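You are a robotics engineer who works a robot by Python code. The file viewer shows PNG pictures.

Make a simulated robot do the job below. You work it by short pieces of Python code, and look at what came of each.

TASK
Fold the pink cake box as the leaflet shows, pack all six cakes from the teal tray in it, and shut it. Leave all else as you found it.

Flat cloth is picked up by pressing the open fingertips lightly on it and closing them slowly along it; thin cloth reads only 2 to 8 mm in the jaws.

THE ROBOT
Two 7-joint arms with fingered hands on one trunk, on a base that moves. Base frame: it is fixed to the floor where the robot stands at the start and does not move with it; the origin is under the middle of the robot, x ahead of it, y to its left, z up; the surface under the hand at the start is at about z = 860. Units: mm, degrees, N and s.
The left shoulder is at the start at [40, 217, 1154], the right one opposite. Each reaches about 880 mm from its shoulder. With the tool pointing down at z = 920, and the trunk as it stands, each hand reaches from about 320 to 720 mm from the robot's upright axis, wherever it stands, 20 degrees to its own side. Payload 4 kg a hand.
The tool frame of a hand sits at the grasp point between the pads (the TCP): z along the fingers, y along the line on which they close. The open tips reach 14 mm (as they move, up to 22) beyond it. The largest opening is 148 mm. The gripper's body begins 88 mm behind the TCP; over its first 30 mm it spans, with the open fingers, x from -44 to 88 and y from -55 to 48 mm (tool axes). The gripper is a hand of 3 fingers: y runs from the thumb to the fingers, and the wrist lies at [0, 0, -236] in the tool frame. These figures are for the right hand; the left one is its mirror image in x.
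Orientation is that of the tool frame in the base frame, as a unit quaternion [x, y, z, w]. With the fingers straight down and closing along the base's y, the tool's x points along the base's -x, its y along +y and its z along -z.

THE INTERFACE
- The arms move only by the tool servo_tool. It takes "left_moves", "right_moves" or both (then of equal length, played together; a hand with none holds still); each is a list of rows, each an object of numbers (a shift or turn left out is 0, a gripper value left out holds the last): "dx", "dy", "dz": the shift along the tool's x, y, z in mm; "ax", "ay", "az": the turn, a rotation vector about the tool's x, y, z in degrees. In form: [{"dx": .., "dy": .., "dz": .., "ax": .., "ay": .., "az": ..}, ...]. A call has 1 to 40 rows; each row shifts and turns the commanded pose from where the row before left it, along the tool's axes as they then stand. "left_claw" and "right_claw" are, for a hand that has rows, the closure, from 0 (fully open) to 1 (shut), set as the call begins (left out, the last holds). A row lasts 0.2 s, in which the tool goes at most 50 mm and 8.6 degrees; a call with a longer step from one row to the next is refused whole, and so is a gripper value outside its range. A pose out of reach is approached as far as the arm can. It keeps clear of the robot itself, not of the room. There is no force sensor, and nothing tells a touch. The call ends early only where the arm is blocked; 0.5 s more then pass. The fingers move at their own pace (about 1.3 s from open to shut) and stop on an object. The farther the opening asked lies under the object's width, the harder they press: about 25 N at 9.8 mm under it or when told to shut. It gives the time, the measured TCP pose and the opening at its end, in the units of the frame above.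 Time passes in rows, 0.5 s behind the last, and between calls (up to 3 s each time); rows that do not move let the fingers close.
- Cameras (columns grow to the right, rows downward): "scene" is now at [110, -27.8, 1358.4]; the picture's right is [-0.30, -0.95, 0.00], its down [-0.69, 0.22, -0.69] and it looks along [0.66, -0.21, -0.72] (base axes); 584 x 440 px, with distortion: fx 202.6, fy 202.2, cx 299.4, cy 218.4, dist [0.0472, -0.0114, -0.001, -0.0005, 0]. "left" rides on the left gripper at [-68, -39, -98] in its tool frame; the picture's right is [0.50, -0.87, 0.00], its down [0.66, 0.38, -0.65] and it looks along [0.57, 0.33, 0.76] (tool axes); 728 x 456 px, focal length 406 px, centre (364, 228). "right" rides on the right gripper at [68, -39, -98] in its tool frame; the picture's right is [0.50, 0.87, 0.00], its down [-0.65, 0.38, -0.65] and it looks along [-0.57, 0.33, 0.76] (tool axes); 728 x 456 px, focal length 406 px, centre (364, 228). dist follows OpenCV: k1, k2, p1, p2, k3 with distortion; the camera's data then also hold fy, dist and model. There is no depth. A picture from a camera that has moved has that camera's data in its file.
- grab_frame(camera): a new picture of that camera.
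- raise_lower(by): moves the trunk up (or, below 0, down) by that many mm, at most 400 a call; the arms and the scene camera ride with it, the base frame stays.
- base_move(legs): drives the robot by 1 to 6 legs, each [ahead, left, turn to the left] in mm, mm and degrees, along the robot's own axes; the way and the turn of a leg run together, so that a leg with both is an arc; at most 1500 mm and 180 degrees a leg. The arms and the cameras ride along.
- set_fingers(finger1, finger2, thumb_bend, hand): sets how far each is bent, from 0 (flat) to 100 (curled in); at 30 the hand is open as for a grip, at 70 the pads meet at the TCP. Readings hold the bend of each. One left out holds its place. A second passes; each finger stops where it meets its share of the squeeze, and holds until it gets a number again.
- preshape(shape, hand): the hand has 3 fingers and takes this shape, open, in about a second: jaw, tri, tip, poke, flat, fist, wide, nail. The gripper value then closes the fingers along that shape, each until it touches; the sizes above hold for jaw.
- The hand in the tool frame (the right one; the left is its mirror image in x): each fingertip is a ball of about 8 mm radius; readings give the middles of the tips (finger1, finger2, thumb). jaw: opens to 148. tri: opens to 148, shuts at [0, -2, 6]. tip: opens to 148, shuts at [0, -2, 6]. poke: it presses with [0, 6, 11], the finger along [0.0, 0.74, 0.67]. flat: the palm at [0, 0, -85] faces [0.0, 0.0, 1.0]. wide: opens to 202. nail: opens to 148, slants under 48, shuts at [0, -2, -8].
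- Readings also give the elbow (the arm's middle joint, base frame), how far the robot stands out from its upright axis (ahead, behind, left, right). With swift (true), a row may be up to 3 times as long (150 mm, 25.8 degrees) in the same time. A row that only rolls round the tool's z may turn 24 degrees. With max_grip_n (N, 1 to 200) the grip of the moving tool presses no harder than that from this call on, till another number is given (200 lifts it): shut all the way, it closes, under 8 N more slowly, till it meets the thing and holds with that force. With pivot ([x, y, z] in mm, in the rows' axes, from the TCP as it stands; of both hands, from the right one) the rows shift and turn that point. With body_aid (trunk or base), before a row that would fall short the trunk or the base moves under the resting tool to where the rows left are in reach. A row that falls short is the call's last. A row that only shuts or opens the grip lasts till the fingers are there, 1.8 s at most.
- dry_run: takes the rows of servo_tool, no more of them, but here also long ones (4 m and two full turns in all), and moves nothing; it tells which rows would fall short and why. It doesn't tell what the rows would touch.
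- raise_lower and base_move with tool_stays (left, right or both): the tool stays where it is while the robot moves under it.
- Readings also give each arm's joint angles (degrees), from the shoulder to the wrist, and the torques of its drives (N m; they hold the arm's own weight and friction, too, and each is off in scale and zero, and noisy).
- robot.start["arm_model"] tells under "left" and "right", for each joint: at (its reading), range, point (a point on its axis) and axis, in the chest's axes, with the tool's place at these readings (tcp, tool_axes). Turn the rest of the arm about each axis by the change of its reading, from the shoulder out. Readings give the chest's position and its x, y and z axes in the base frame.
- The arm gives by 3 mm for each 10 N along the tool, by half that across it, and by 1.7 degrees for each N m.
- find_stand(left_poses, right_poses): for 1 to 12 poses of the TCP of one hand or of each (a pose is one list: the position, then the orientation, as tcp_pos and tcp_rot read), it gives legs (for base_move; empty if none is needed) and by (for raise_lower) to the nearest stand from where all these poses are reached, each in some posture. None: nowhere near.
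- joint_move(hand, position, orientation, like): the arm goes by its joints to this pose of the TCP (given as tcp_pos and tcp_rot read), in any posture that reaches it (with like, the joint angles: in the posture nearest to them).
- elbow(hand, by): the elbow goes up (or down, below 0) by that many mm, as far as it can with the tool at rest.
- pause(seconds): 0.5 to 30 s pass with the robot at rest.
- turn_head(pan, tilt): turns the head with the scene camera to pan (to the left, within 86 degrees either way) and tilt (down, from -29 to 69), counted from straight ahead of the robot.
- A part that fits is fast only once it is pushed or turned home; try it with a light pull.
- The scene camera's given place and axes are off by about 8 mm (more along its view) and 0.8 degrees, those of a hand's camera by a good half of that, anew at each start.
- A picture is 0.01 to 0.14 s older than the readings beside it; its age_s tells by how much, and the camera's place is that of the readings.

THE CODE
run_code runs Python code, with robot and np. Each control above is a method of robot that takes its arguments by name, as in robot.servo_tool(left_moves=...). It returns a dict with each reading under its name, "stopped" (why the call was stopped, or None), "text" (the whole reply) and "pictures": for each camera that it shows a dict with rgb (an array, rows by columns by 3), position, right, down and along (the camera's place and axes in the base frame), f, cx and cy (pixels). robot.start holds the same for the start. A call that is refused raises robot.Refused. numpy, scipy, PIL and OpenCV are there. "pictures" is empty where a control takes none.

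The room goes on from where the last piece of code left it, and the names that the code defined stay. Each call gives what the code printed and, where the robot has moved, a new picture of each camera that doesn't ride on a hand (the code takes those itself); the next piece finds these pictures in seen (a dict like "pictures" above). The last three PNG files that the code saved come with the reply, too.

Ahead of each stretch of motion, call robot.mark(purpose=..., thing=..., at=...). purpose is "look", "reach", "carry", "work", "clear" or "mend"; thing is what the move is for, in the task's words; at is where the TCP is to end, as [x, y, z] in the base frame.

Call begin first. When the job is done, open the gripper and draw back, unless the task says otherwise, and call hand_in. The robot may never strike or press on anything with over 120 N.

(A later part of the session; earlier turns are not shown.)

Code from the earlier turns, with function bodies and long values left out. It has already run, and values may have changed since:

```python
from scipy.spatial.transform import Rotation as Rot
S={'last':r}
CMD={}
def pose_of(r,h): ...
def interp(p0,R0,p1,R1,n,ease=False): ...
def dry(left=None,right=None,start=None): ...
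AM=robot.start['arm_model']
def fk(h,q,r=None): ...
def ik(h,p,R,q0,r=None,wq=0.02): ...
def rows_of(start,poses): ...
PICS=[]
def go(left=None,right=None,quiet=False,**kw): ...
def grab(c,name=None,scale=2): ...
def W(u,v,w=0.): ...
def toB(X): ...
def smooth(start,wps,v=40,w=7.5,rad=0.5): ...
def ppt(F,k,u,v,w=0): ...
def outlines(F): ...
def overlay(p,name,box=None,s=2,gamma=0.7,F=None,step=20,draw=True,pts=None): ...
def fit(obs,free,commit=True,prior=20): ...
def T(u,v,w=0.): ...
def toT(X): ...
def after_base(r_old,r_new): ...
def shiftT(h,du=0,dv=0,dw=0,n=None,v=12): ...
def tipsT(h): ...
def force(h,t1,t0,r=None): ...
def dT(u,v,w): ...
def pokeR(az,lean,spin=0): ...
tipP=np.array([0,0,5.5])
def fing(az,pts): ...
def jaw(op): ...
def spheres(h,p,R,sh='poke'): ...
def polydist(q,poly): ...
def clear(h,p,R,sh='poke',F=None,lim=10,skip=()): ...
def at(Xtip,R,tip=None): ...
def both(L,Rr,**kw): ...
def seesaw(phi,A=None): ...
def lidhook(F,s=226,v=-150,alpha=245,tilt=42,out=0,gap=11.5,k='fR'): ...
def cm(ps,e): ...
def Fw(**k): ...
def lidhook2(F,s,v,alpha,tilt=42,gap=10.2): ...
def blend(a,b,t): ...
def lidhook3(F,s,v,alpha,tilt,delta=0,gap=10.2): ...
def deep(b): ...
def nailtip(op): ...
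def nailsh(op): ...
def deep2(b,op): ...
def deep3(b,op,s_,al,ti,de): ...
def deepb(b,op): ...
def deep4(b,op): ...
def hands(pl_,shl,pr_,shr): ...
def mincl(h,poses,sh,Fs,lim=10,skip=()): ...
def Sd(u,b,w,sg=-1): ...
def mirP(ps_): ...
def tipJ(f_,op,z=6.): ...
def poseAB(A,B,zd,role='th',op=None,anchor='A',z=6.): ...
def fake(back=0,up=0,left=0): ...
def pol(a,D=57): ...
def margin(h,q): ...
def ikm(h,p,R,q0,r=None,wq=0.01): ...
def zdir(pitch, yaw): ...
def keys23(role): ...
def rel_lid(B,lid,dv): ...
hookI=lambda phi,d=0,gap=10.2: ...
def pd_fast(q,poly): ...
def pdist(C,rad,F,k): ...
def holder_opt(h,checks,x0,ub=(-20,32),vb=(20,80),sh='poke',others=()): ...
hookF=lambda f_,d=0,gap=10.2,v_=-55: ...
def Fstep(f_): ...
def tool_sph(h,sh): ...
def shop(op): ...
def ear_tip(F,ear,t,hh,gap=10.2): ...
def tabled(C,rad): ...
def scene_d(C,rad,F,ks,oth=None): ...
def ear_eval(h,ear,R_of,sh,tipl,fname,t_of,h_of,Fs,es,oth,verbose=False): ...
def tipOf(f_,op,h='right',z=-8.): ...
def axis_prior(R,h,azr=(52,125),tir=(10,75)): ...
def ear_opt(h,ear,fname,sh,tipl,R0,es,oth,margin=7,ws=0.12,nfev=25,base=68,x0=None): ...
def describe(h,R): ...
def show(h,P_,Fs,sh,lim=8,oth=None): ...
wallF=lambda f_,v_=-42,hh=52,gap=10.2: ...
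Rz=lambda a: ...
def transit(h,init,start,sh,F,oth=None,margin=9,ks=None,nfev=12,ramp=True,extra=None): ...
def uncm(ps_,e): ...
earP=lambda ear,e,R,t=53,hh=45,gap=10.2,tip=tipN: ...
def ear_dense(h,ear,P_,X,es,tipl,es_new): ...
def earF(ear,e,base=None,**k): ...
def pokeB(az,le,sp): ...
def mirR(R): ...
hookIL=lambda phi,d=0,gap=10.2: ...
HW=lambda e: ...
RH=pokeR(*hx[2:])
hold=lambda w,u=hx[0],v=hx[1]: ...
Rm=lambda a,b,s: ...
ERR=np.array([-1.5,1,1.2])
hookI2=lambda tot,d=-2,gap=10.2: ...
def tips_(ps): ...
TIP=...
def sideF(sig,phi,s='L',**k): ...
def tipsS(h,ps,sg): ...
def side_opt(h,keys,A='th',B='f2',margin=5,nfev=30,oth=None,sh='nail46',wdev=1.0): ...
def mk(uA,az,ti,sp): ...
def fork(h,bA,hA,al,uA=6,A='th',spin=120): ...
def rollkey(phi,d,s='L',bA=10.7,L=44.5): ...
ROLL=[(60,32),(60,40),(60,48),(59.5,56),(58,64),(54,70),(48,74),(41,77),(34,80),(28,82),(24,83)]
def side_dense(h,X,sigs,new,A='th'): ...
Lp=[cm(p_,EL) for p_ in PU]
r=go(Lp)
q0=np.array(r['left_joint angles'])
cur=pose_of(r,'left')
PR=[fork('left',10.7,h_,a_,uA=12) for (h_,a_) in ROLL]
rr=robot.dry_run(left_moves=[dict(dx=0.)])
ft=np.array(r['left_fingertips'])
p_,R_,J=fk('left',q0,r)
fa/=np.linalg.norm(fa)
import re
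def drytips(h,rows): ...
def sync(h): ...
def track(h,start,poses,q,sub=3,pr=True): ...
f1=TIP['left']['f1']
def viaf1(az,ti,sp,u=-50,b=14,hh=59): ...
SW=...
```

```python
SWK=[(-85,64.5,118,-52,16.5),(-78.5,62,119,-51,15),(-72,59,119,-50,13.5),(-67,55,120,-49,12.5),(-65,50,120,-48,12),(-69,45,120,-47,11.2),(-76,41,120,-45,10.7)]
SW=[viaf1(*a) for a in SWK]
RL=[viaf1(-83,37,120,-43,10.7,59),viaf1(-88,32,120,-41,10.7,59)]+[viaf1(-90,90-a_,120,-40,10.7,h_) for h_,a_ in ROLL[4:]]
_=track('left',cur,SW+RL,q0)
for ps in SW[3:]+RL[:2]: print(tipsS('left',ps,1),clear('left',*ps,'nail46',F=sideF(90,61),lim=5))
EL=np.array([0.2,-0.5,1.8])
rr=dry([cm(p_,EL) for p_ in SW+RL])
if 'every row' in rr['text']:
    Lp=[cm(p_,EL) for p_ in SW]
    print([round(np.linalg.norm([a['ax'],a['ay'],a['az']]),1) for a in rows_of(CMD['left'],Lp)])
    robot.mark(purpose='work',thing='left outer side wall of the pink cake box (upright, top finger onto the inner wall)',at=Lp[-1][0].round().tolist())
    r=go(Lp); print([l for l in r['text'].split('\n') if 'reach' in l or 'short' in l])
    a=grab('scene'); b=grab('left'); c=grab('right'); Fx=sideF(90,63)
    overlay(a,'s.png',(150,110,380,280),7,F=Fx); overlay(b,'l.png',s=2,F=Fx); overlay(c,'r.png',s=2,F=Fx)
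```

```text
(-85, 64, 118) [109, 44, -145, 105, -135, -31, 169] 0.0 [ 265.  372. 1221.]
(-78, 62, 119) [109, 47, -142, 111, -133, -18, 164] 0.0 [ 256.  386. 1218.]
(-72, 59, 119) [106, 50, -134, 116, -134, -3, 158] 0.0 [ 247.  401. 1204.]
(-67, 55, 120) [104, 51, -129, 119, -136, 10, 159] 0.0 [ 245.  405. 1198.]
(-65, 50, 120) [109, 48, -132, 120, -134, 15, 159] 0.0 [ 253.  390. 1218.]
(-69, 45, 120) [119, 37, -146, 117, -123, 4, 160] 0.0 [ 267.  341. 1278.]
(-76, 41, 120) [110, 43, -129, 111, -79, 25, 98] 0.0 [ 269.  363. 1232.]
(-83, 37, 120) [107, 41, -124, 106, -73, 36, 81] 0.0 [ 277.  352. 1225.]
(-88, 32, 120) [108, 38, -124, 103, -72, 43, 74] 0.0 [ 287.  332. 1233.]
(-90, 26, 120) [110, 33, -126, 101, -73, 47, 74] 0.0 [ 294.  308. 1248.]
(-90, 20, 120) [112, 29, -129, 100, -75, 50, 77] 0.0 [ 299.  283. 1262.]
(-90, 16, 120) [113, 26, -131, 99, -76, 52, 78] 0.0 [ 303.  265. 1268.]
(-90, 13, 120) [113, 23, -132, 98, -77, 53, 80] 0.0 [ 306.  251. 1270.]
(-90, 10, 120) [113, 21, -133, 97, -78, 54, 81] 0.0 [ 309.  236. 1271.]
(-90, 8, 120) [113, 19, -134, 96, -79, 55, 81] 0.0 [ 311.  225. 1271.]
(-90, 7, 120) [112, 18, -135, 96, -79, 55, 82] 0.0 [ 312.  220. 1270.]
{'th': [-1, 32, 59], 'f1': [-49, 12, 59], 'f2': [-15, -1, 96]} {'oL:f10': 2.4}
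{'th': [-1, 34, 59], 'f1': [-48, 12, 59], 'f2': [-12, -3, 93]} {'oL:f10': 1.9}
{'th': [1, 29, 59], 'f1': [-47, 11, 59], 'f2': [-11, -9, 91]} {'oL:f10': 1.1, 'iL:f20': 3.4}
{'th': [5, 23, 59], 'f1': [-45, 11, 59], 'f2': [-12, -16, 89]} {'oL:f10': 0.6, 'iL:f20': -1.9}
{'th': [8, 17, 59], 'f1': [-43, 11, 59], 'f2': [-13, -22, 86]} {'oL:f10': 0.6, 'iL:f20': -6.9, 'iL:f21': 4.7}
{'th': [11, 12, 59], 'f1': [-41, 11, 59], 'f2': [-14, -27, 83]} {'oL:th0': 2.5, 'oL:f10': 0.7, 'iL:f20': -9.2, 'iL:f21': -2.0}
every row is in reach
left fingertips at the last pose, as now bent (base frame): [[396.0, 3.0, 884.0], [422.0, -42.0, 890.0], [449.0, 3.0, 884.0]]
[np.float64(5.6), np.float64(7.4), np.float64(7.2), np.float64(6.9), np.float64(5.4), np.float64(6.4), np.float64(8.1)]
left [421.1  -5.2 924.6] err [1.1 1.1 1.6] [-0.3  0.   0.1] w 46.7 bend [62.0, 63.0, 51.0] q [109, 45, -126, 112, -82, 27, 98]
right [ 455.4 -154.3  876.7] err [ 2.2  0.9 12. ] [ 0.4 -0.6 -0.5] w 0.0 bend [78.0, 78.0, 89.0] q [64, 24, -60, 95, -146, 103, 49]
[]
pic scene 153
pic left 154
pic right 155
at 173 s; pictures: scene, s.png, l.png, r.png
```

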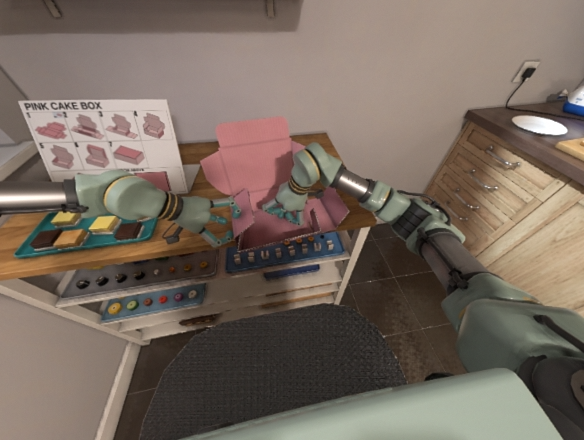

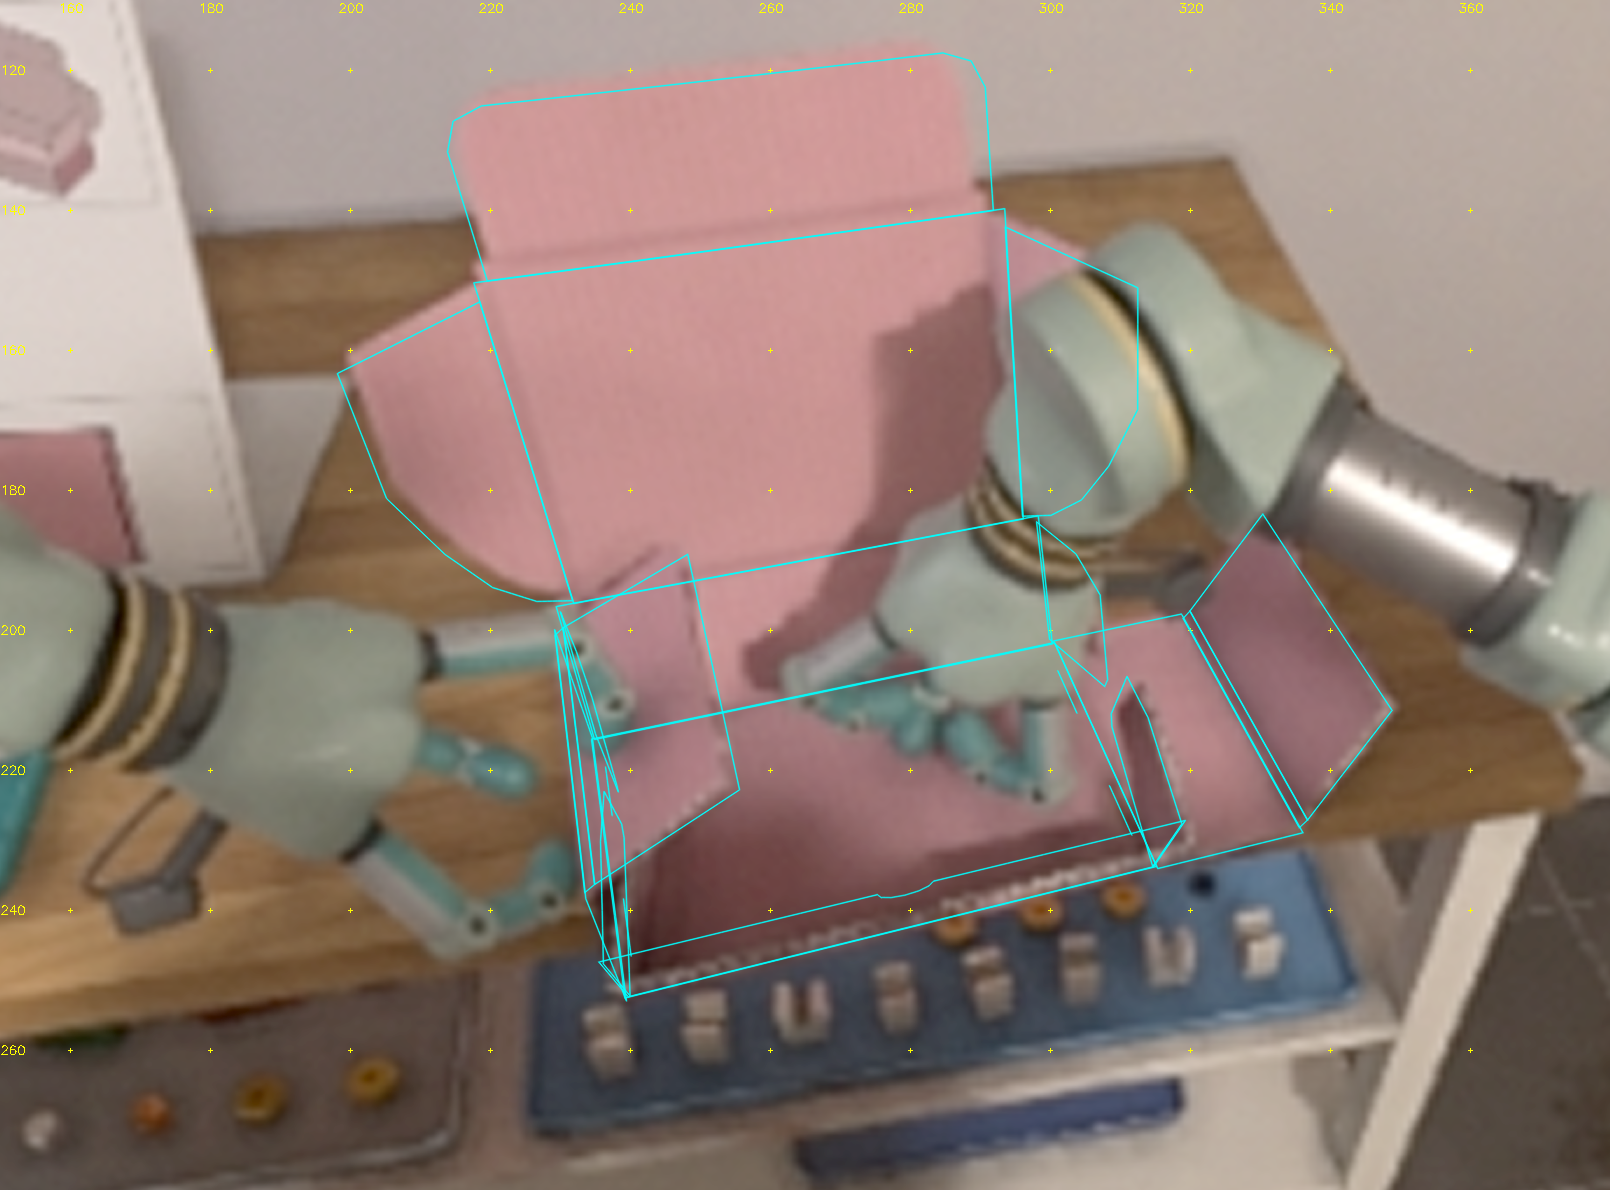

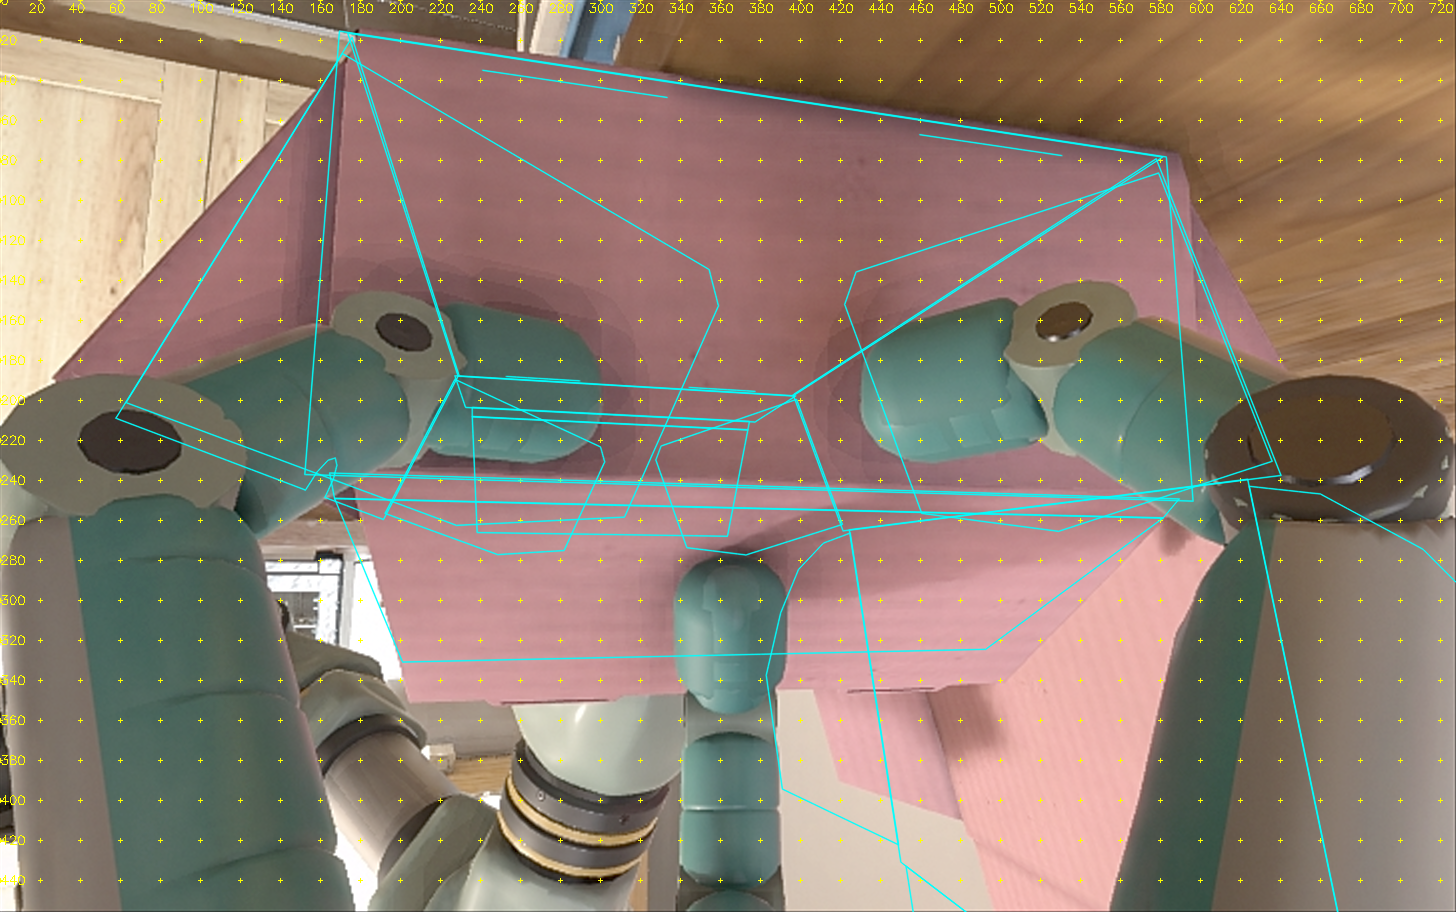

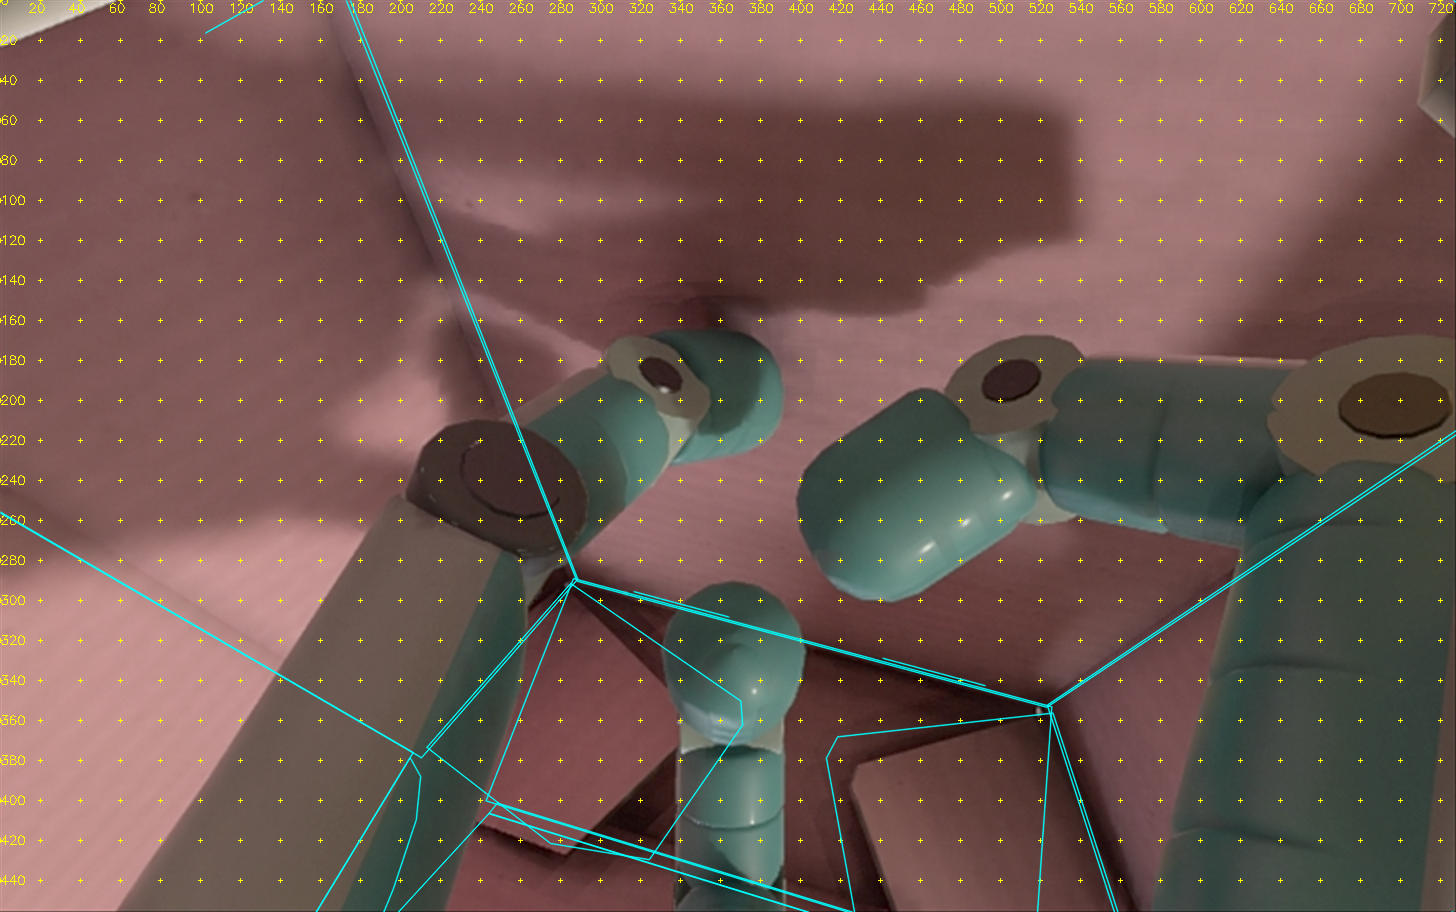

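```python
EL=np.array([0.8,0.3,1.7])
RL1=[viaf1(*k) for k in [(-81,38.5,120,-44,10.7,59),(-85,35,120,-43,10.7,59),(-88,31.5,120,-42,10.5,59),(-90,27.5,120,-41,10.3,58.5),(-90,24,120,-40,10.2,57),(-90,21,120,-40,10.2,55),(-90,18.5,120,-40,10.2,52),(-90,16,120,-40,10.2,48.5),(-90,15,120,-40,10.2,46.5)]]
Lp=[cm(p_,EL) for p_ in RL1]
robot.mark(purpose='work',thing='left inner side wall of the pink cake box',at=Lp[-1][0].round().tolist())
r=go(Lp); print([l for l in r['text'].split('\n') if 'reach' in l or 'short' in l], r['left_fingertips'], tipsS('left',pose_of(r,'left'),1))
a=grab('scene'); b=grab('left'); c=grab('right'); Fx=sideF(90,130)
overlay(a,'s.png',(150,110,380,280),7,F=Fx); overlay(b,'l.png',s=2,F=Fx); overlay(c,'r.png',s=2,F=Fx)
```

```text
left [422.3 -15.6 905.1] err [ 1.2 -1.3  2.3] [-0.4  0.2 -0.1] w 49.2 bend [62.0, 60.0, 50.0] q [113, 27, -129, 100, -79, 54, 80]
right [ 455.4 -154.6  877.1] err [ 2.2  0.6 12.4] [ 0.5 -0.6 -0.5] w 0.0 bend [78.0, 78.0, 91.0] q [64, 24, -60, 95, -146, 103, 49]
[] [[-25.5, 14.2, -6.6], [25.8, 18.0, -4.4], [0.3, -30.8, -7.7]] {'th': [12, 8, 47], 'f1': [-40, 9, 47], 'f2': [-14, -35, 59]}
pic scene 156
pic left 157
pic right 158
at 176 s; pictures: scene, s.png, l.png, r.png
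```

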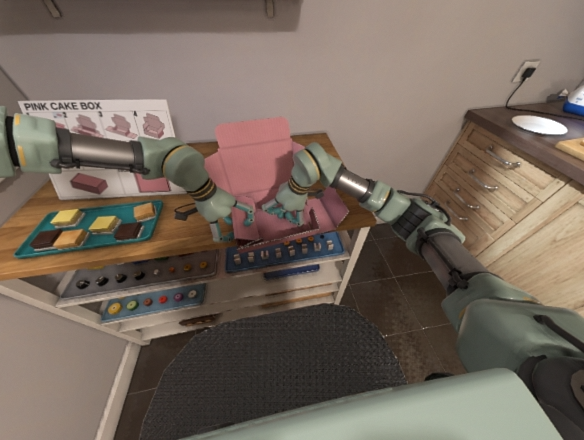

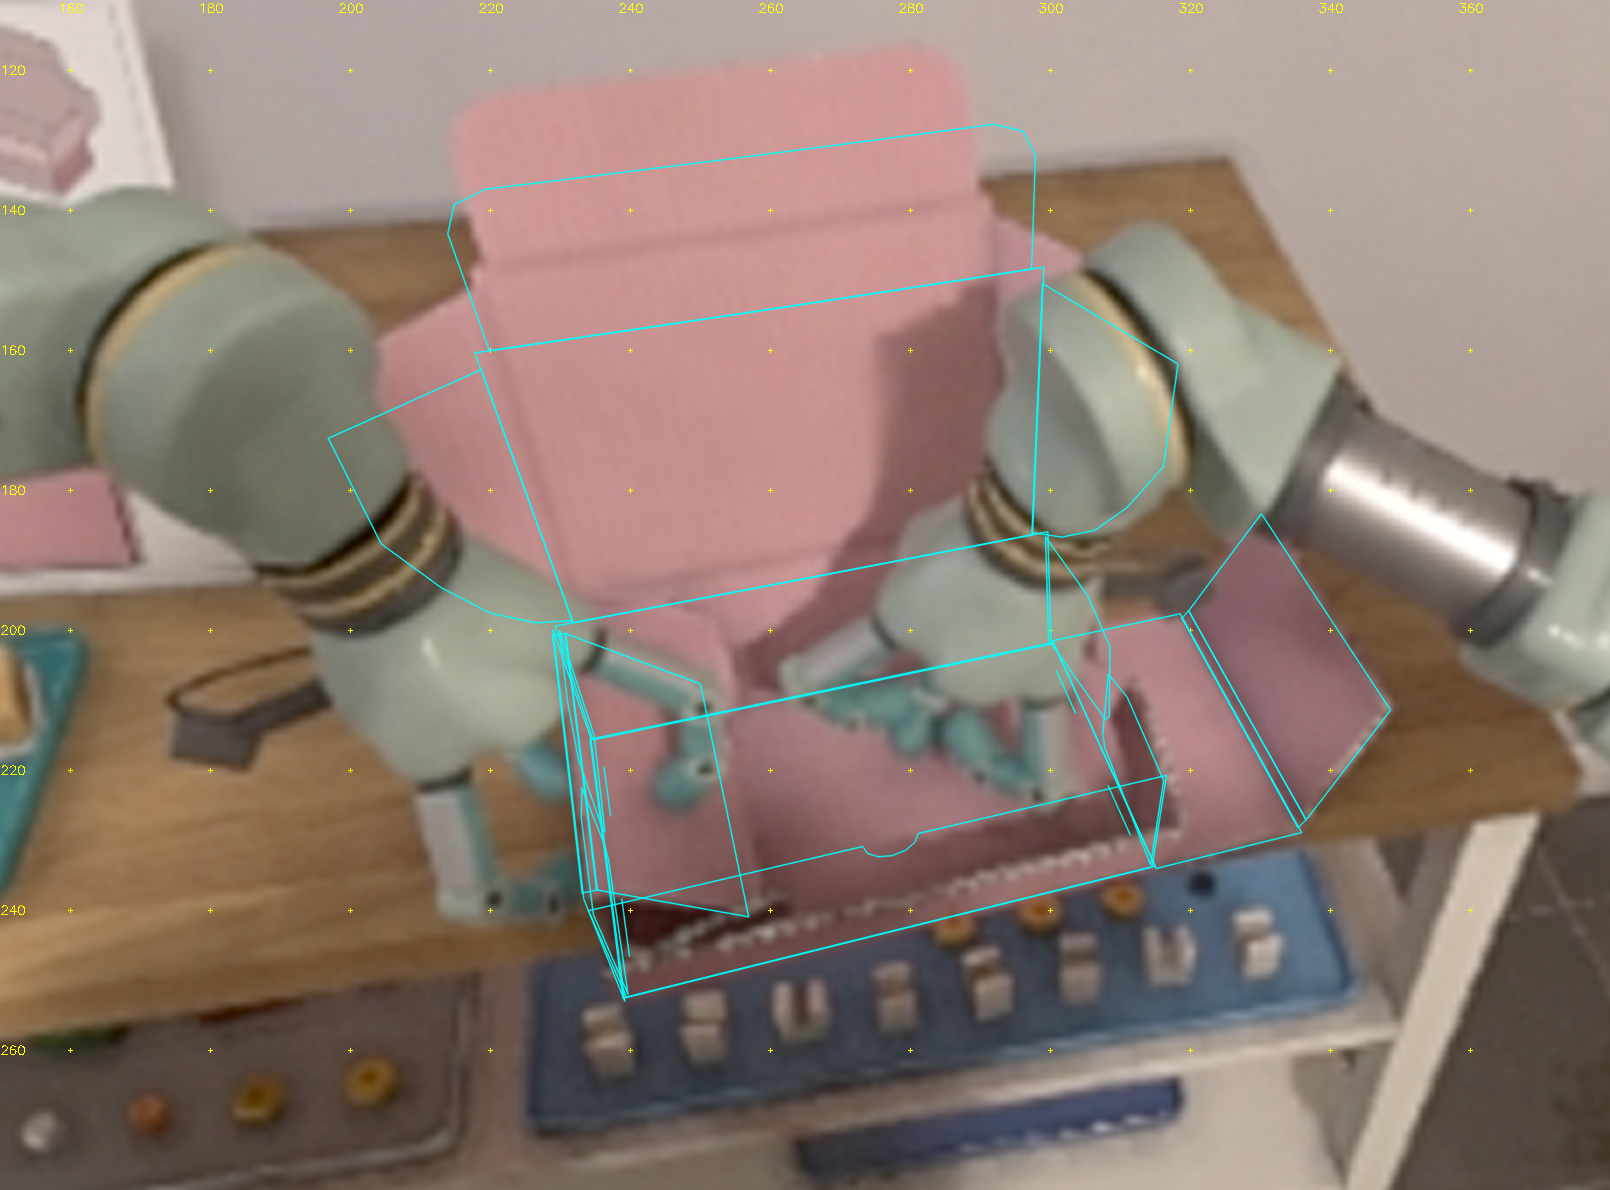

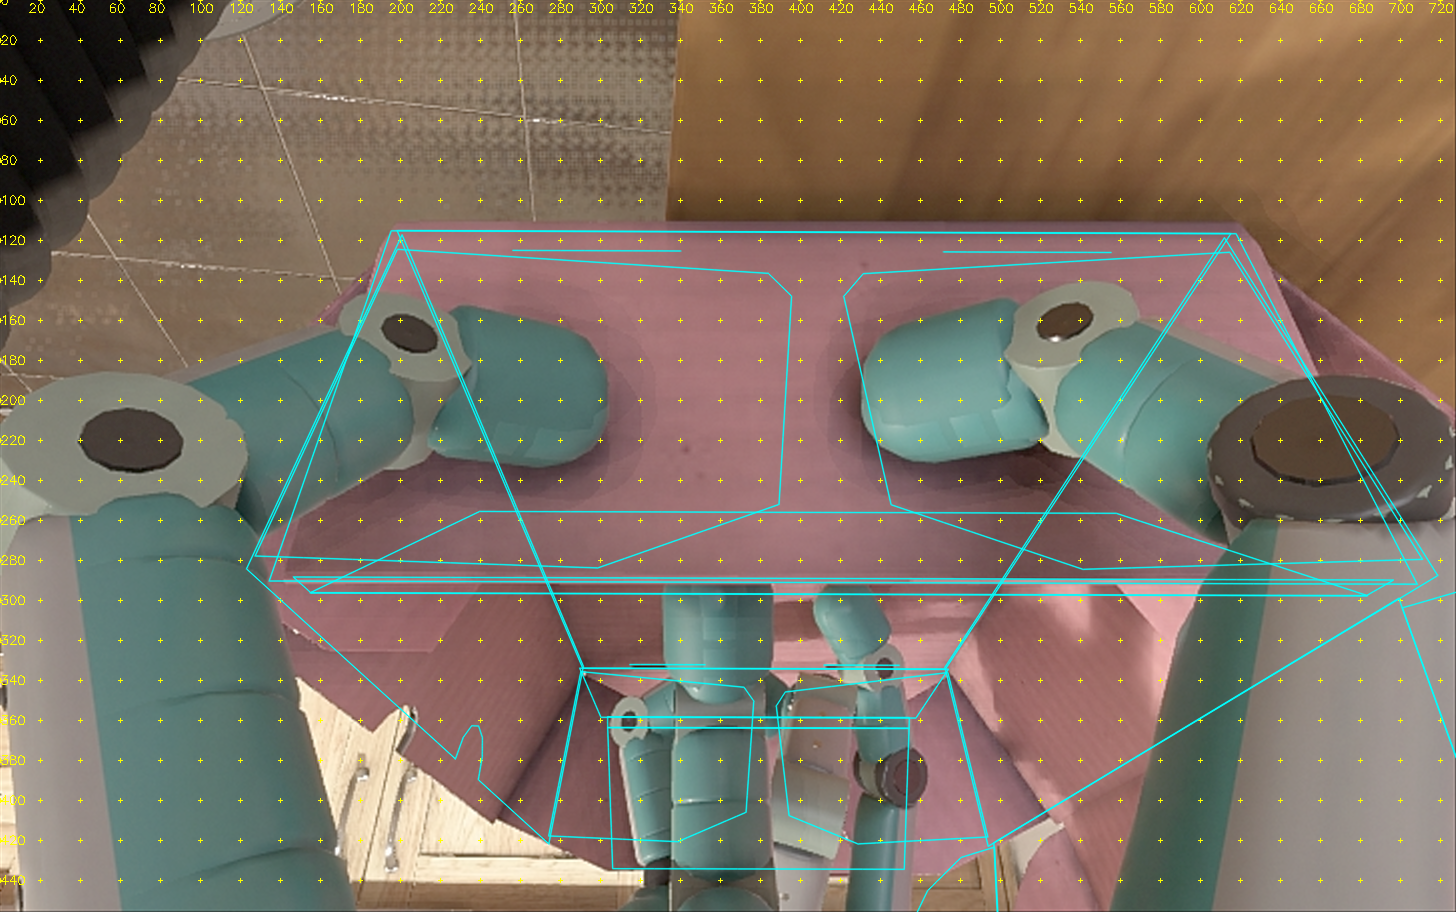

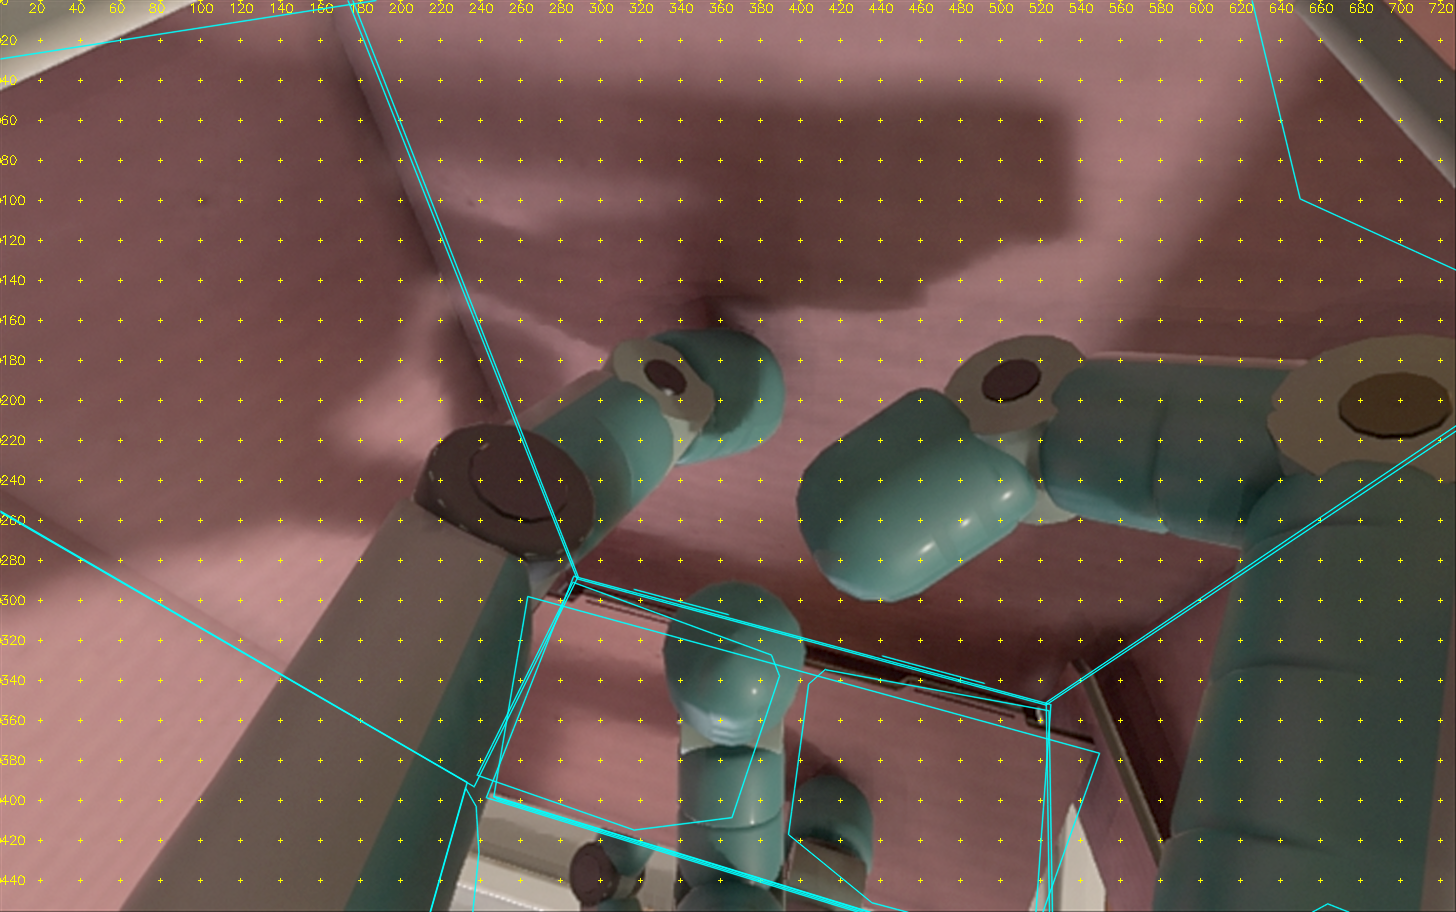

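```python
def earpress(ear,th,t=44,gap=10,e=None,**k):
    wl=ear[1]; A={wl:th,'oL':90,'sL':70,'iL':20}; A.update(k)
    if e is not None: A[ear]=e
    F=Fw(**A); hh=np.interp(t,[0,48,72],[65.5,63,50.5])
    return ppt(F,ear,(76+hh+gap)*(1 if wl=='B' else -1),(114+t)*(1 if ear[2]=='L' else -1),-0.85),F
nmR,C0R,radR=tool_sph('right','poke'); notip=np.array([x!='th0' for x in nmR])
Lnow=viaf1(-90,31.5,120,-40,10.5,59); _,CL,rL=spheres('left',*Lnow,'nail46')
def evalR(ear,ths,o,other,t=44):
    R_=pokeB(*o); worst={}
    for th_ in ths:
        X_,F=earpress(ear,th_,t,**other); ps=at(X_,R_); C=ps[0]+ps[1].apply(C0R)
        for k,d in scene_d(C,radR,F,['F','B','eFR','eBR','lid','tuck','fR','iR','iL'],(CL,rL)).items():
            if k==ear: d=np.where(notip,d+6,99)
            if d.min()<worst.get(k,(99,))[0]: worst[k]=(round(float(d.min()),1),str(nmR[d.argmin()]))
    return min(v_[0] for v_ in worst.values()),worst
res=[]
for az in (10,25,40,55,70):
    for le in (20,30,40,50):
        for sp in (-140,-120,-100,-80,-60,-40):
            m,wst=evalR('eBR',[60,75,87],(az,le,sp),dict(F=80)); res.append((m,(az,le,sp),wst))
res.sort(key=lambda x:-x[0]); qR=np.array(S['last']['right_joint angles'])
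for m,o,wst in res[:25]:
    q1,e1=ik('right',*at(earpress('eBR',87)[0],pokeB(*o)),qR); print(m,o,{k:v_ for k,v_ in wst.items() if v_[0]<m+5},q1.round(),round(e1,1))
print(describe('right',CMD['right'][1]),evalR('eFR',[58,75,88],(53,23,-80),dict(B=62)))
```

```text
11.7 (10, 40, -100) {'eFR': (13.8, 'f10'), 'lid': (11.7, 'f21'), 'fR': (14.2, 'f21')} [  68.   37.  -65.  114. -164.   99.  121.] 0.0
8.3 (10, 50, -100) {'eFR': (8.3, 'f10')} [  97.   41. -111.  120. -164.   67.  166.] 2.3
8.3 (10, 50, -40) {'eBR': (13.1, 'f10'), 'fR': (8.3, 'th1')} [  97.   41. -112.  120. -164.   67.  107.] 2.2
6.0 (40, 50, -100) {'eFR': (6.9, 'f11'), 'fR': (8.7, 'th0'), 'iR': (6.0, 'cam')} [  44.   33.  -29.  108. -147.   90.   70.] 0.0
5.9 (25, 30, -100) {'lid': (5.9, 'f21'), 'fR': (6.1, 'th1')} [  62.   31.  -47.  104. -160.  114.   85.] 0.0
5.0 (10, 50, -120) {'fR': (5.0, 'f21')} [  85.   43.  -95.  119. -164.   74.  172.] 4.6
5.0 (40, 40, -100) {'fR': (5.0, 'th1')} [  53.   34.  -38.  104. -148.   99.   71.] 0.0
4.8 (25, 50, -120) {'fR': (4.8, 'f21')} [  44.   33.  -34.  116. -164.   94.  110.] 0.0
4.4 (25, 40, -100) {'eFR': (4.4, 'f11')} [  52.   31.  -39.  111. -164.  106.   87.] 0.0
3.7 (25, 50, -80) {'eFR': (3.7, 'f10'), 'fR': (8.6, 'th1')} [  45.   34.  -37.  116. -162.   92.   73.] 0.0
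3.7 (55, 50, -100) {'fR': (3.7, 'th1')} [  48.   34.  -30.   97. -130.   90.   49.] 0.0
3.6 (25, 40, -80) {'eFR': (8.3, 'f11'), 'fR': (3.6, 'th1')} [  55.   34.  -45.  111. -159.  101.   72.] 0.0
3.4 (10, 50, -60) {'eFR': (3.4, 'f10'), 'eBR': (7.5, 'f10')} [  97.   41. -111.  120. -164.   67.  127.] 2.3
2.9 (25, 50, -60) {'fR': (2.9, 'th1')} [  49.   38.  -43.  116. -159.   86.   60.] 0.0
2.8 (10, 30, -80) {'fR': (2.8, 'th1')} [  67.   31.  -57.  106. -164.  114.   86.] 0.0
2.8 (40, 50, -80) {'fR': (2.8, 'th1')} [  47.   37.  -35.  108. -142.   84.   55.] 0.0
2.7 (10, 40, -60) {'eFR': (7.5, 'f11'), 'fR': (2.7, 'th1')} [  68.   37.  -65.  114. -164.   99.   81.] 0.0
2.1 (10, 40, -40) {'fR': (2.1, 'th1')} [  68.   37.  -65.  114. -164.   99.   61.] 0.0
1.8 (40, 40, -120) {'fR': (1.8, 'f21')} [  51.   31.  -33.  104. -153.  105.   86.] 0.0
1.1 (40, 50, -120) {'eFR': (4.6, 'f11'), 'fR': (4.7, 'f21'), 'iR': (1.1, 'cam')} [  42.   29.  -23.  108. -151.   97.   84.] 0.0
0.8 (25, 50, -40) {'fR': (0.8, 'th1')} [  53.   41.  -50.  116. -156.   81.   46.] 0.0
0.8 (55, 50, -120) {'fR': (0.8, 'f22'), 'iR': (5.4, 'cam')} [  46.   32.  -26.   97. -134.   95.   67.] 0.0
-0.0 (40, 30, -100) {'fR': (-0.0, 'th1')} [  62.   32.  -47.   99. -148.  108.   70.] 0.0
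-0.5 (55, 40, -100) {'fR': (-0.5, 'th1')} [  56.   34.  -39.   95. -134.   98.   52.] 0.0
-1.0 (70, 50, -100) {'fR': (-1.0, 'th1')} [  54.   33.  -34.   84. -120.   97.   26.] 0.0
(53, 23, -80) (23.4, {'F': (28.7, 'f10'), 'eFR': (23.4, 'th1'), 'eBR': (50.9, 'th0'), 'iR': (65.3, 'f11'), 'table': (68.0, 'th0')})
at 176 s; pictures: none, as the robot has not moved
```

```python
def earpress(ear,th,t=58,gap=10,e=None,**k):
    wl=ear[1]; A={wl:th,'oL':90,'sL':70,'iL':20}; A.update(k)
    if e is not None: A[ear]=e
    F=Fw(**A); hh=np.interp(t,[0,48,72],[65.5,63,50.5]); n_=(0.887,0.462) if t>48 else (1,0.05)
    return ppt(F,ear,(76+hh+gap*n_[0])*(1 if wl=='B' else -1),(114+t+gap*n_[1])*(1 if ear[2]=='L' else -1),-0.85),F
res=[]
for az in (25,35,45,55,70):
    for le in (22,28,34,40,46):
        for sp in (-120,-110,-100,-90,-80):
            m,wst=evalR('eBR',[60,75,87],(az,le,sp),dict(F=80),t=58); m2,w2=evalR('eFR',[58,75,88],(az,le,sp),dict(B=62),t=58); res.append((min(m,m2),(az,le,sp),wst,w2))
res.sort(key=lambda x:-x[0])
for m,o,wst,w2 in res[:16]:
    q1,e1=ik('right',*at(earpress('eBR',87)[0],pokeB(*o)),qR); q2,e2=ik('right',*at(earpress('eFR',58)[0],pokeB(*o)),qR)
    print(m,o,{k:v_ for k,v_ in wst.items() if v_[0]<m+4},{k:v_ for k,v_ in w2.items() if v_[0]<m+4},q1.round(),q2.round())
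for th_ in (58,62,70,80,88): print(th_,toB(earpress('eFR',th_)[0]).round(1),toB(earpress('eBR',th_)[0]).round(1))
overlay(PICS[156],'s.png',(270,160,350,250),14,F=Fw(F=64,B=63,oL=90,sL=90,iL=42))
```

```text
18.1 (55, 46, -100) {'eFR': (18.7, 'f10'), 'fR': (19.8, 'th1')} {'F': (18.9, 'f11'), 'eFR': (20.2, 'f10'), 'iR': (18.1, 'cam')} [  49.   36.  -33.  101. -132.   93.   52.] [  43.   42.  -28.  119. -133.   97.   62.]
16.8 (45, 46, -80) {'fR': (16.8, 'th1')} {} [  49.   39.  -37.  108. -138.   88.   50.] [  44.   45.  -33.  125. -139.   92.   59.]
16.6 (55, 40, -100) {'eFR': (19.4, 'f10'), 'fR': (16.6, 'th1')} {'F': (19.6, 'f11')} [  54.   36.  -38.  100. -134.   98.   54.] [  49.   42.  -34.  118. -135.  102.   63.]
16.2 (70, 46, -110) {'fR': (16.2, 'th1')} {} [  53.   35.  -35.   89. -123.   99.   39.] [  47.   41.  -30.  109. -122.  101.   51.]
16.0 (45, 40, -90) {'eFR': (16.6, 'f10'), 'fR': (17.1, 'th1')} {'F': (16.0, 'f11'), 'eFR': (18.3, 'f10')} [  53.   37.  -40.  106. -141.   96.   58.] [  49.   43.  -36.  124. -142.  101.   67.]
15.9 (55, 46, -90) {'fR': (15.9, 'th1')} {} [  50.   38.  -35.  101. -130.   91.   44.] [  44.   44.  -31.  119. -131.   94.   54.]
15.6 (45, 46, -90) {'eFR': (16.0, 'f10')} {'F': (15.6, 'f11'), 'eFR': (17.4, 'f10')} [  47.   37.  -34.  108. -140.   90.   58.] [  43.   43.  -30.  125. -141.   96.   67.]
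14.3 (55, 34, -110) {'eFR': (16.3, 'f10'), 'fR': (14.3, 'palm')} {'F': (16.4, 'f11')} [  58.   35.  -42.   98. -139.  105.   63.] [  54.   40.  -38.  117. -139.  110.   72.]
14.3 (55, 40, -110) {'eFR': (14.9, 'f10')} {'F': (14.3, 'f11'), 'eFR': (17.8, 'f10')} [  53.   35.  -36.  100. -136.  100.   62.] [  48.   41.  -32.  118. -137.  105.   71.]
13.0 (35, 40, -80) {'eFR': (14.1, 'f10')} {'F': (13.0, 'f11'), 'eFR': (15.7, 'f10')} [  53.   38.  -43.  111. -149.   96.   63.] [  51.   43.  -40.  128. -151.  103.   71.]
12.8 (35, 22, -110) {'eFR': (13.4, 'f10'), 'lid': (14.4, 'f21'), 'fR': (12.8, 'palm')} {} [  65.   31.  -50.   99. -154.  119.   82.] [  64.   36.  -49.  118. -154.  127.   90.]
12.8 (55, 46, -110) {'eFR': (13.9, 'f10'), 'iR': (16.2, 'cam')} {'F': (12.8, 'f11'), 'eFR': (16.0, 'f10'), 'iR': (15.1, 'cam')} [  48.   35.  -31.  101. -134.   95.   61.] [  42.   40.  -25.  119. -135.  100.   70.]
12.7 (35, 46, -80) {'eFR': (13.7, 'f10')} {'F': (12.7, 'f11'), 'eFR': (15.0, 'f10')} [  47.   38.  -38.  114. -150.   90.   63.] [  44.   43.  -35.  131. -152.   97.   71.]
12.4 (35, 34, -80) {'eFR': (15.1, 'f10'), 'fR': (12.4, 'th1')} {'F': (14.3, 'f11')} [  59.   37.  -47.  108. -149.  102.   62.] [  57.   42.  -45.  125. -150.  109.   70.]
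12.4 (45, 28, -110) {'eFR': (12.4, 'f10'), 'fR': (16.3, 'palm')} {'F': (13.9, 'f11')} [  61.   33.  -46.  100. -147.  111.   74.] [  59.   39.  -43.  118. -148.  118.   82.]
12.4 (55, 34, -100) {'fR': (12.4, 'th1')} {} [  59.   36.  -44.   98. -137.  103.   54.] [  56.   42.  -40.  117. -137.  107.   64.]
58 [ -58.2 -115.8   89.3] [  58.6 -121.4   89.1]
62 [ -52.  -115.8   87.8] [  52.4 -121.4   87.7]
70 [ -40.  -115.8   83.7] [  40.4 -121.4   83.5]
80 [ -25.9 -115.8   76.1] [  26.3 -121.4   76. ]
88 [ -15.8 -115.8   68.4] [  16.2 -121.4   68.4]
at 176 s; pictures: s.png
```

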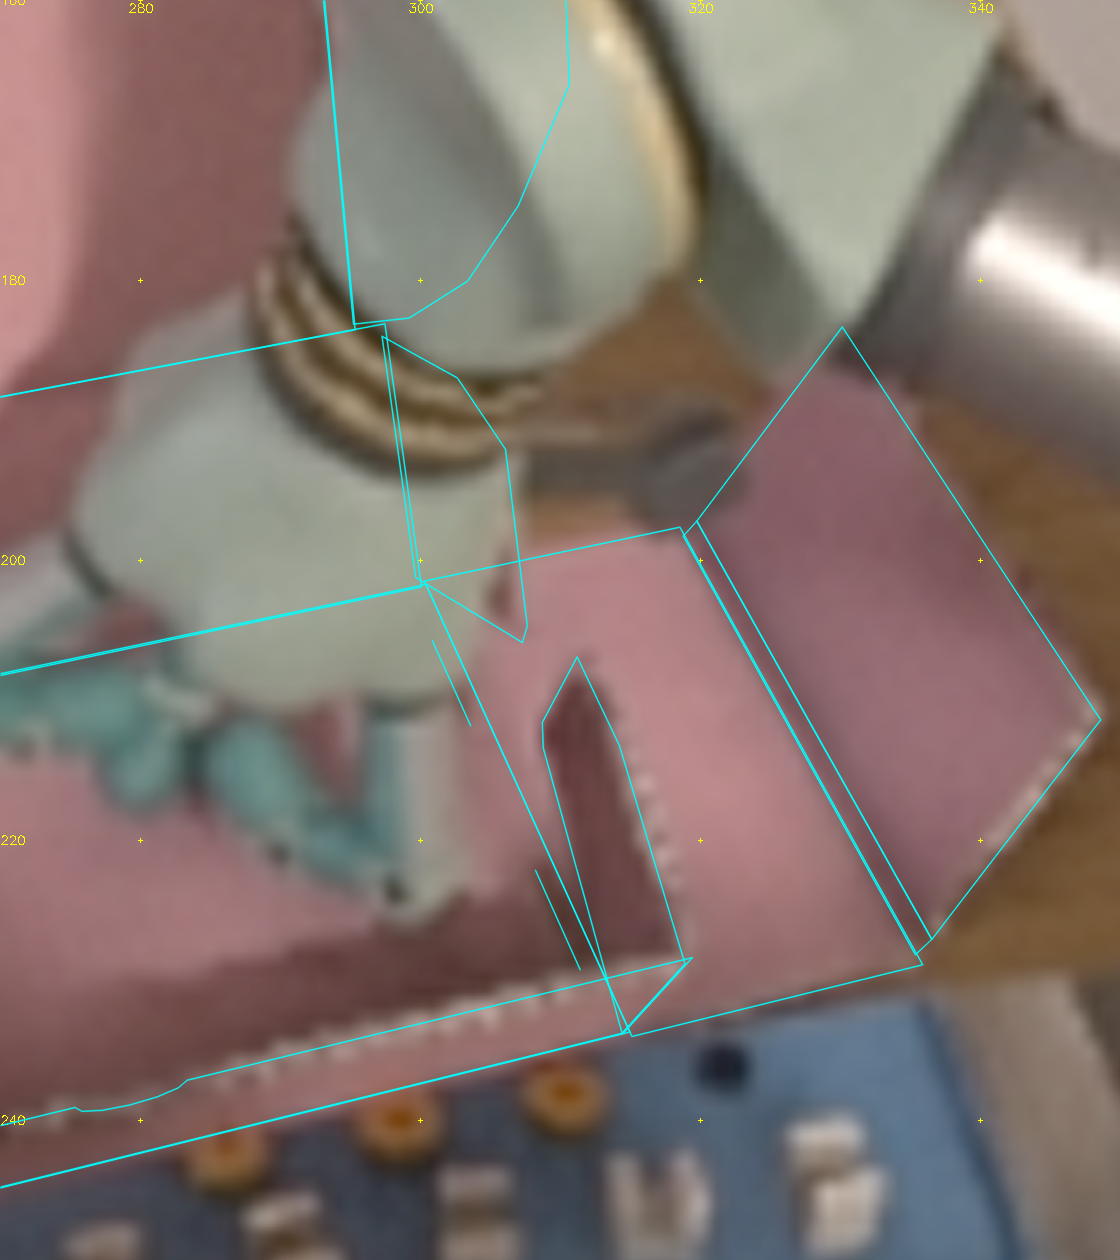

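```python
RE=pokeB(55,40,-100)
Fq=Fw(F=60,B=61,oL=90,sL=70,iL=20,eFL=135,eBL=135)
_,CL,rL=spheres('left',*Lnow,'nail46')
pre=at(earpress('eFR',58,gap=17)[0],RE)
st=hold(11,u=20,v=-28)
wps=[at(W(14,-34,45),RH),at(W(-15,-70,95),Rm(RH,RE,0.5)),at(W(-52,-110,104),RE),pre+(14,)]
init=smooth(st,wps,v=24,w=6)
TRr=transit('right',init,st,'poke',Fq,oth=(CL,rL),margin=12,ks=['F','B','eFR','eBR','lid','tuck','fR','iR','iL','eFL','eBL'])
print([toB(p_[0]+p_[1].apply(tipP)).round().tolist() for p_ in TRr])
UN=[viaf1(*k) for k in [(-90,17,120,-40,10.4,50),(-90,20.5,120,-40,10.4,54.5),(-90,25,120,-40,10.4,57.5),(-90,29,120,-40,10.4,58.5),(-90,31,120,-40,10.4,59)]]
Lp=[cm(p_,EL) for p_ in UN]
Rp=[CMD['right']]*4+[cm(hold(8),ERR)]+[cm(p_,ERR) for p_ in TRr]
rr=dry(Lp,Rp)
if 'every row' in rr['text'] and 'short' not in rr['text']:
    robot.mark(purpose='mend',thing='left ears of the pink cake box (inner wall back to level; fingertip to the right front ear)',at=Rp[-1][0].round().tolist())
    r=go(Lp,Rp); print([l for l in r['text'].split('\n') if 'reach' in l or 'short' in l], r['left_fingertips'],r['right_fingertips'], tipsS('left',pose_of(r,'left'),1))
    a=grab('scene'); b=grab('left'); c=grab('right'); Fx=Fq
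    overlay(a,'s.png',(150,110,380,280),7,F=Fx); overlay(b,'l.png',s=2,F=Fx); overlay(c,'r.png',s=2,F=Fx)
```

```text
rows 9 max 23 5.0 {}
[[18.0, -30.0, 22.0], [14.0, -35.0, 43.0], [5.0, -45.0, 60.0], [-4.0, -57.0, 77.0], [-15.0, -69.0, 92.0], [-28.0, -85.0, 98.0], [-43.0, -101.0, 102.0], [-55.0, -112.0, 100.0], [-59.0, -116.0, 96.0]]
every row is in reach
left fingertips at the last pose, as now bent (base frame): [[397.0, 2.0, 920.0], [420.0, -39.0, 940.0], [447.0, 2.0, 919.0]]
right fingertips at the last pose, as now bent (base frame): [[347.0, -261.0, 979.0], [367.0, -244.0, 998.0], [377.0, -238.0, 958.0]]
left [423.1 -15.3 920.6] err [ 2.  -0.8  0.5] [ 0.1  0.2 -0.2] w 42.9 bend [62.0, 62.0, 51.0] q [108, 38, -121, 103, -74, 47, 72]
right [ 377.4 -242.6  962.9] err [1.  0.4 1.8] [-0.3  0.  -0.2] w 0.0 bend [78.0, 78.0, 91.0] q [51, 43, -35, 120, -134, 102, 66]
[] [[-25.5, 14.2, -6.6], [24.9, 14.9, -8.4], [0.5, -30.1, -8.0]] [[15.6, 10.2, -32.1], [-15.3, 9.4, -32.2], [0.8, -0.7, 5.7]] {'th': [13, 9, 58], 'f1': [-39, 9, 58], 'f2': [-13, -29, 81]}
pic scene 159
pic left 160
pic right 161
at 180 s; pictures: scene, s.png, l.png, r.png
```

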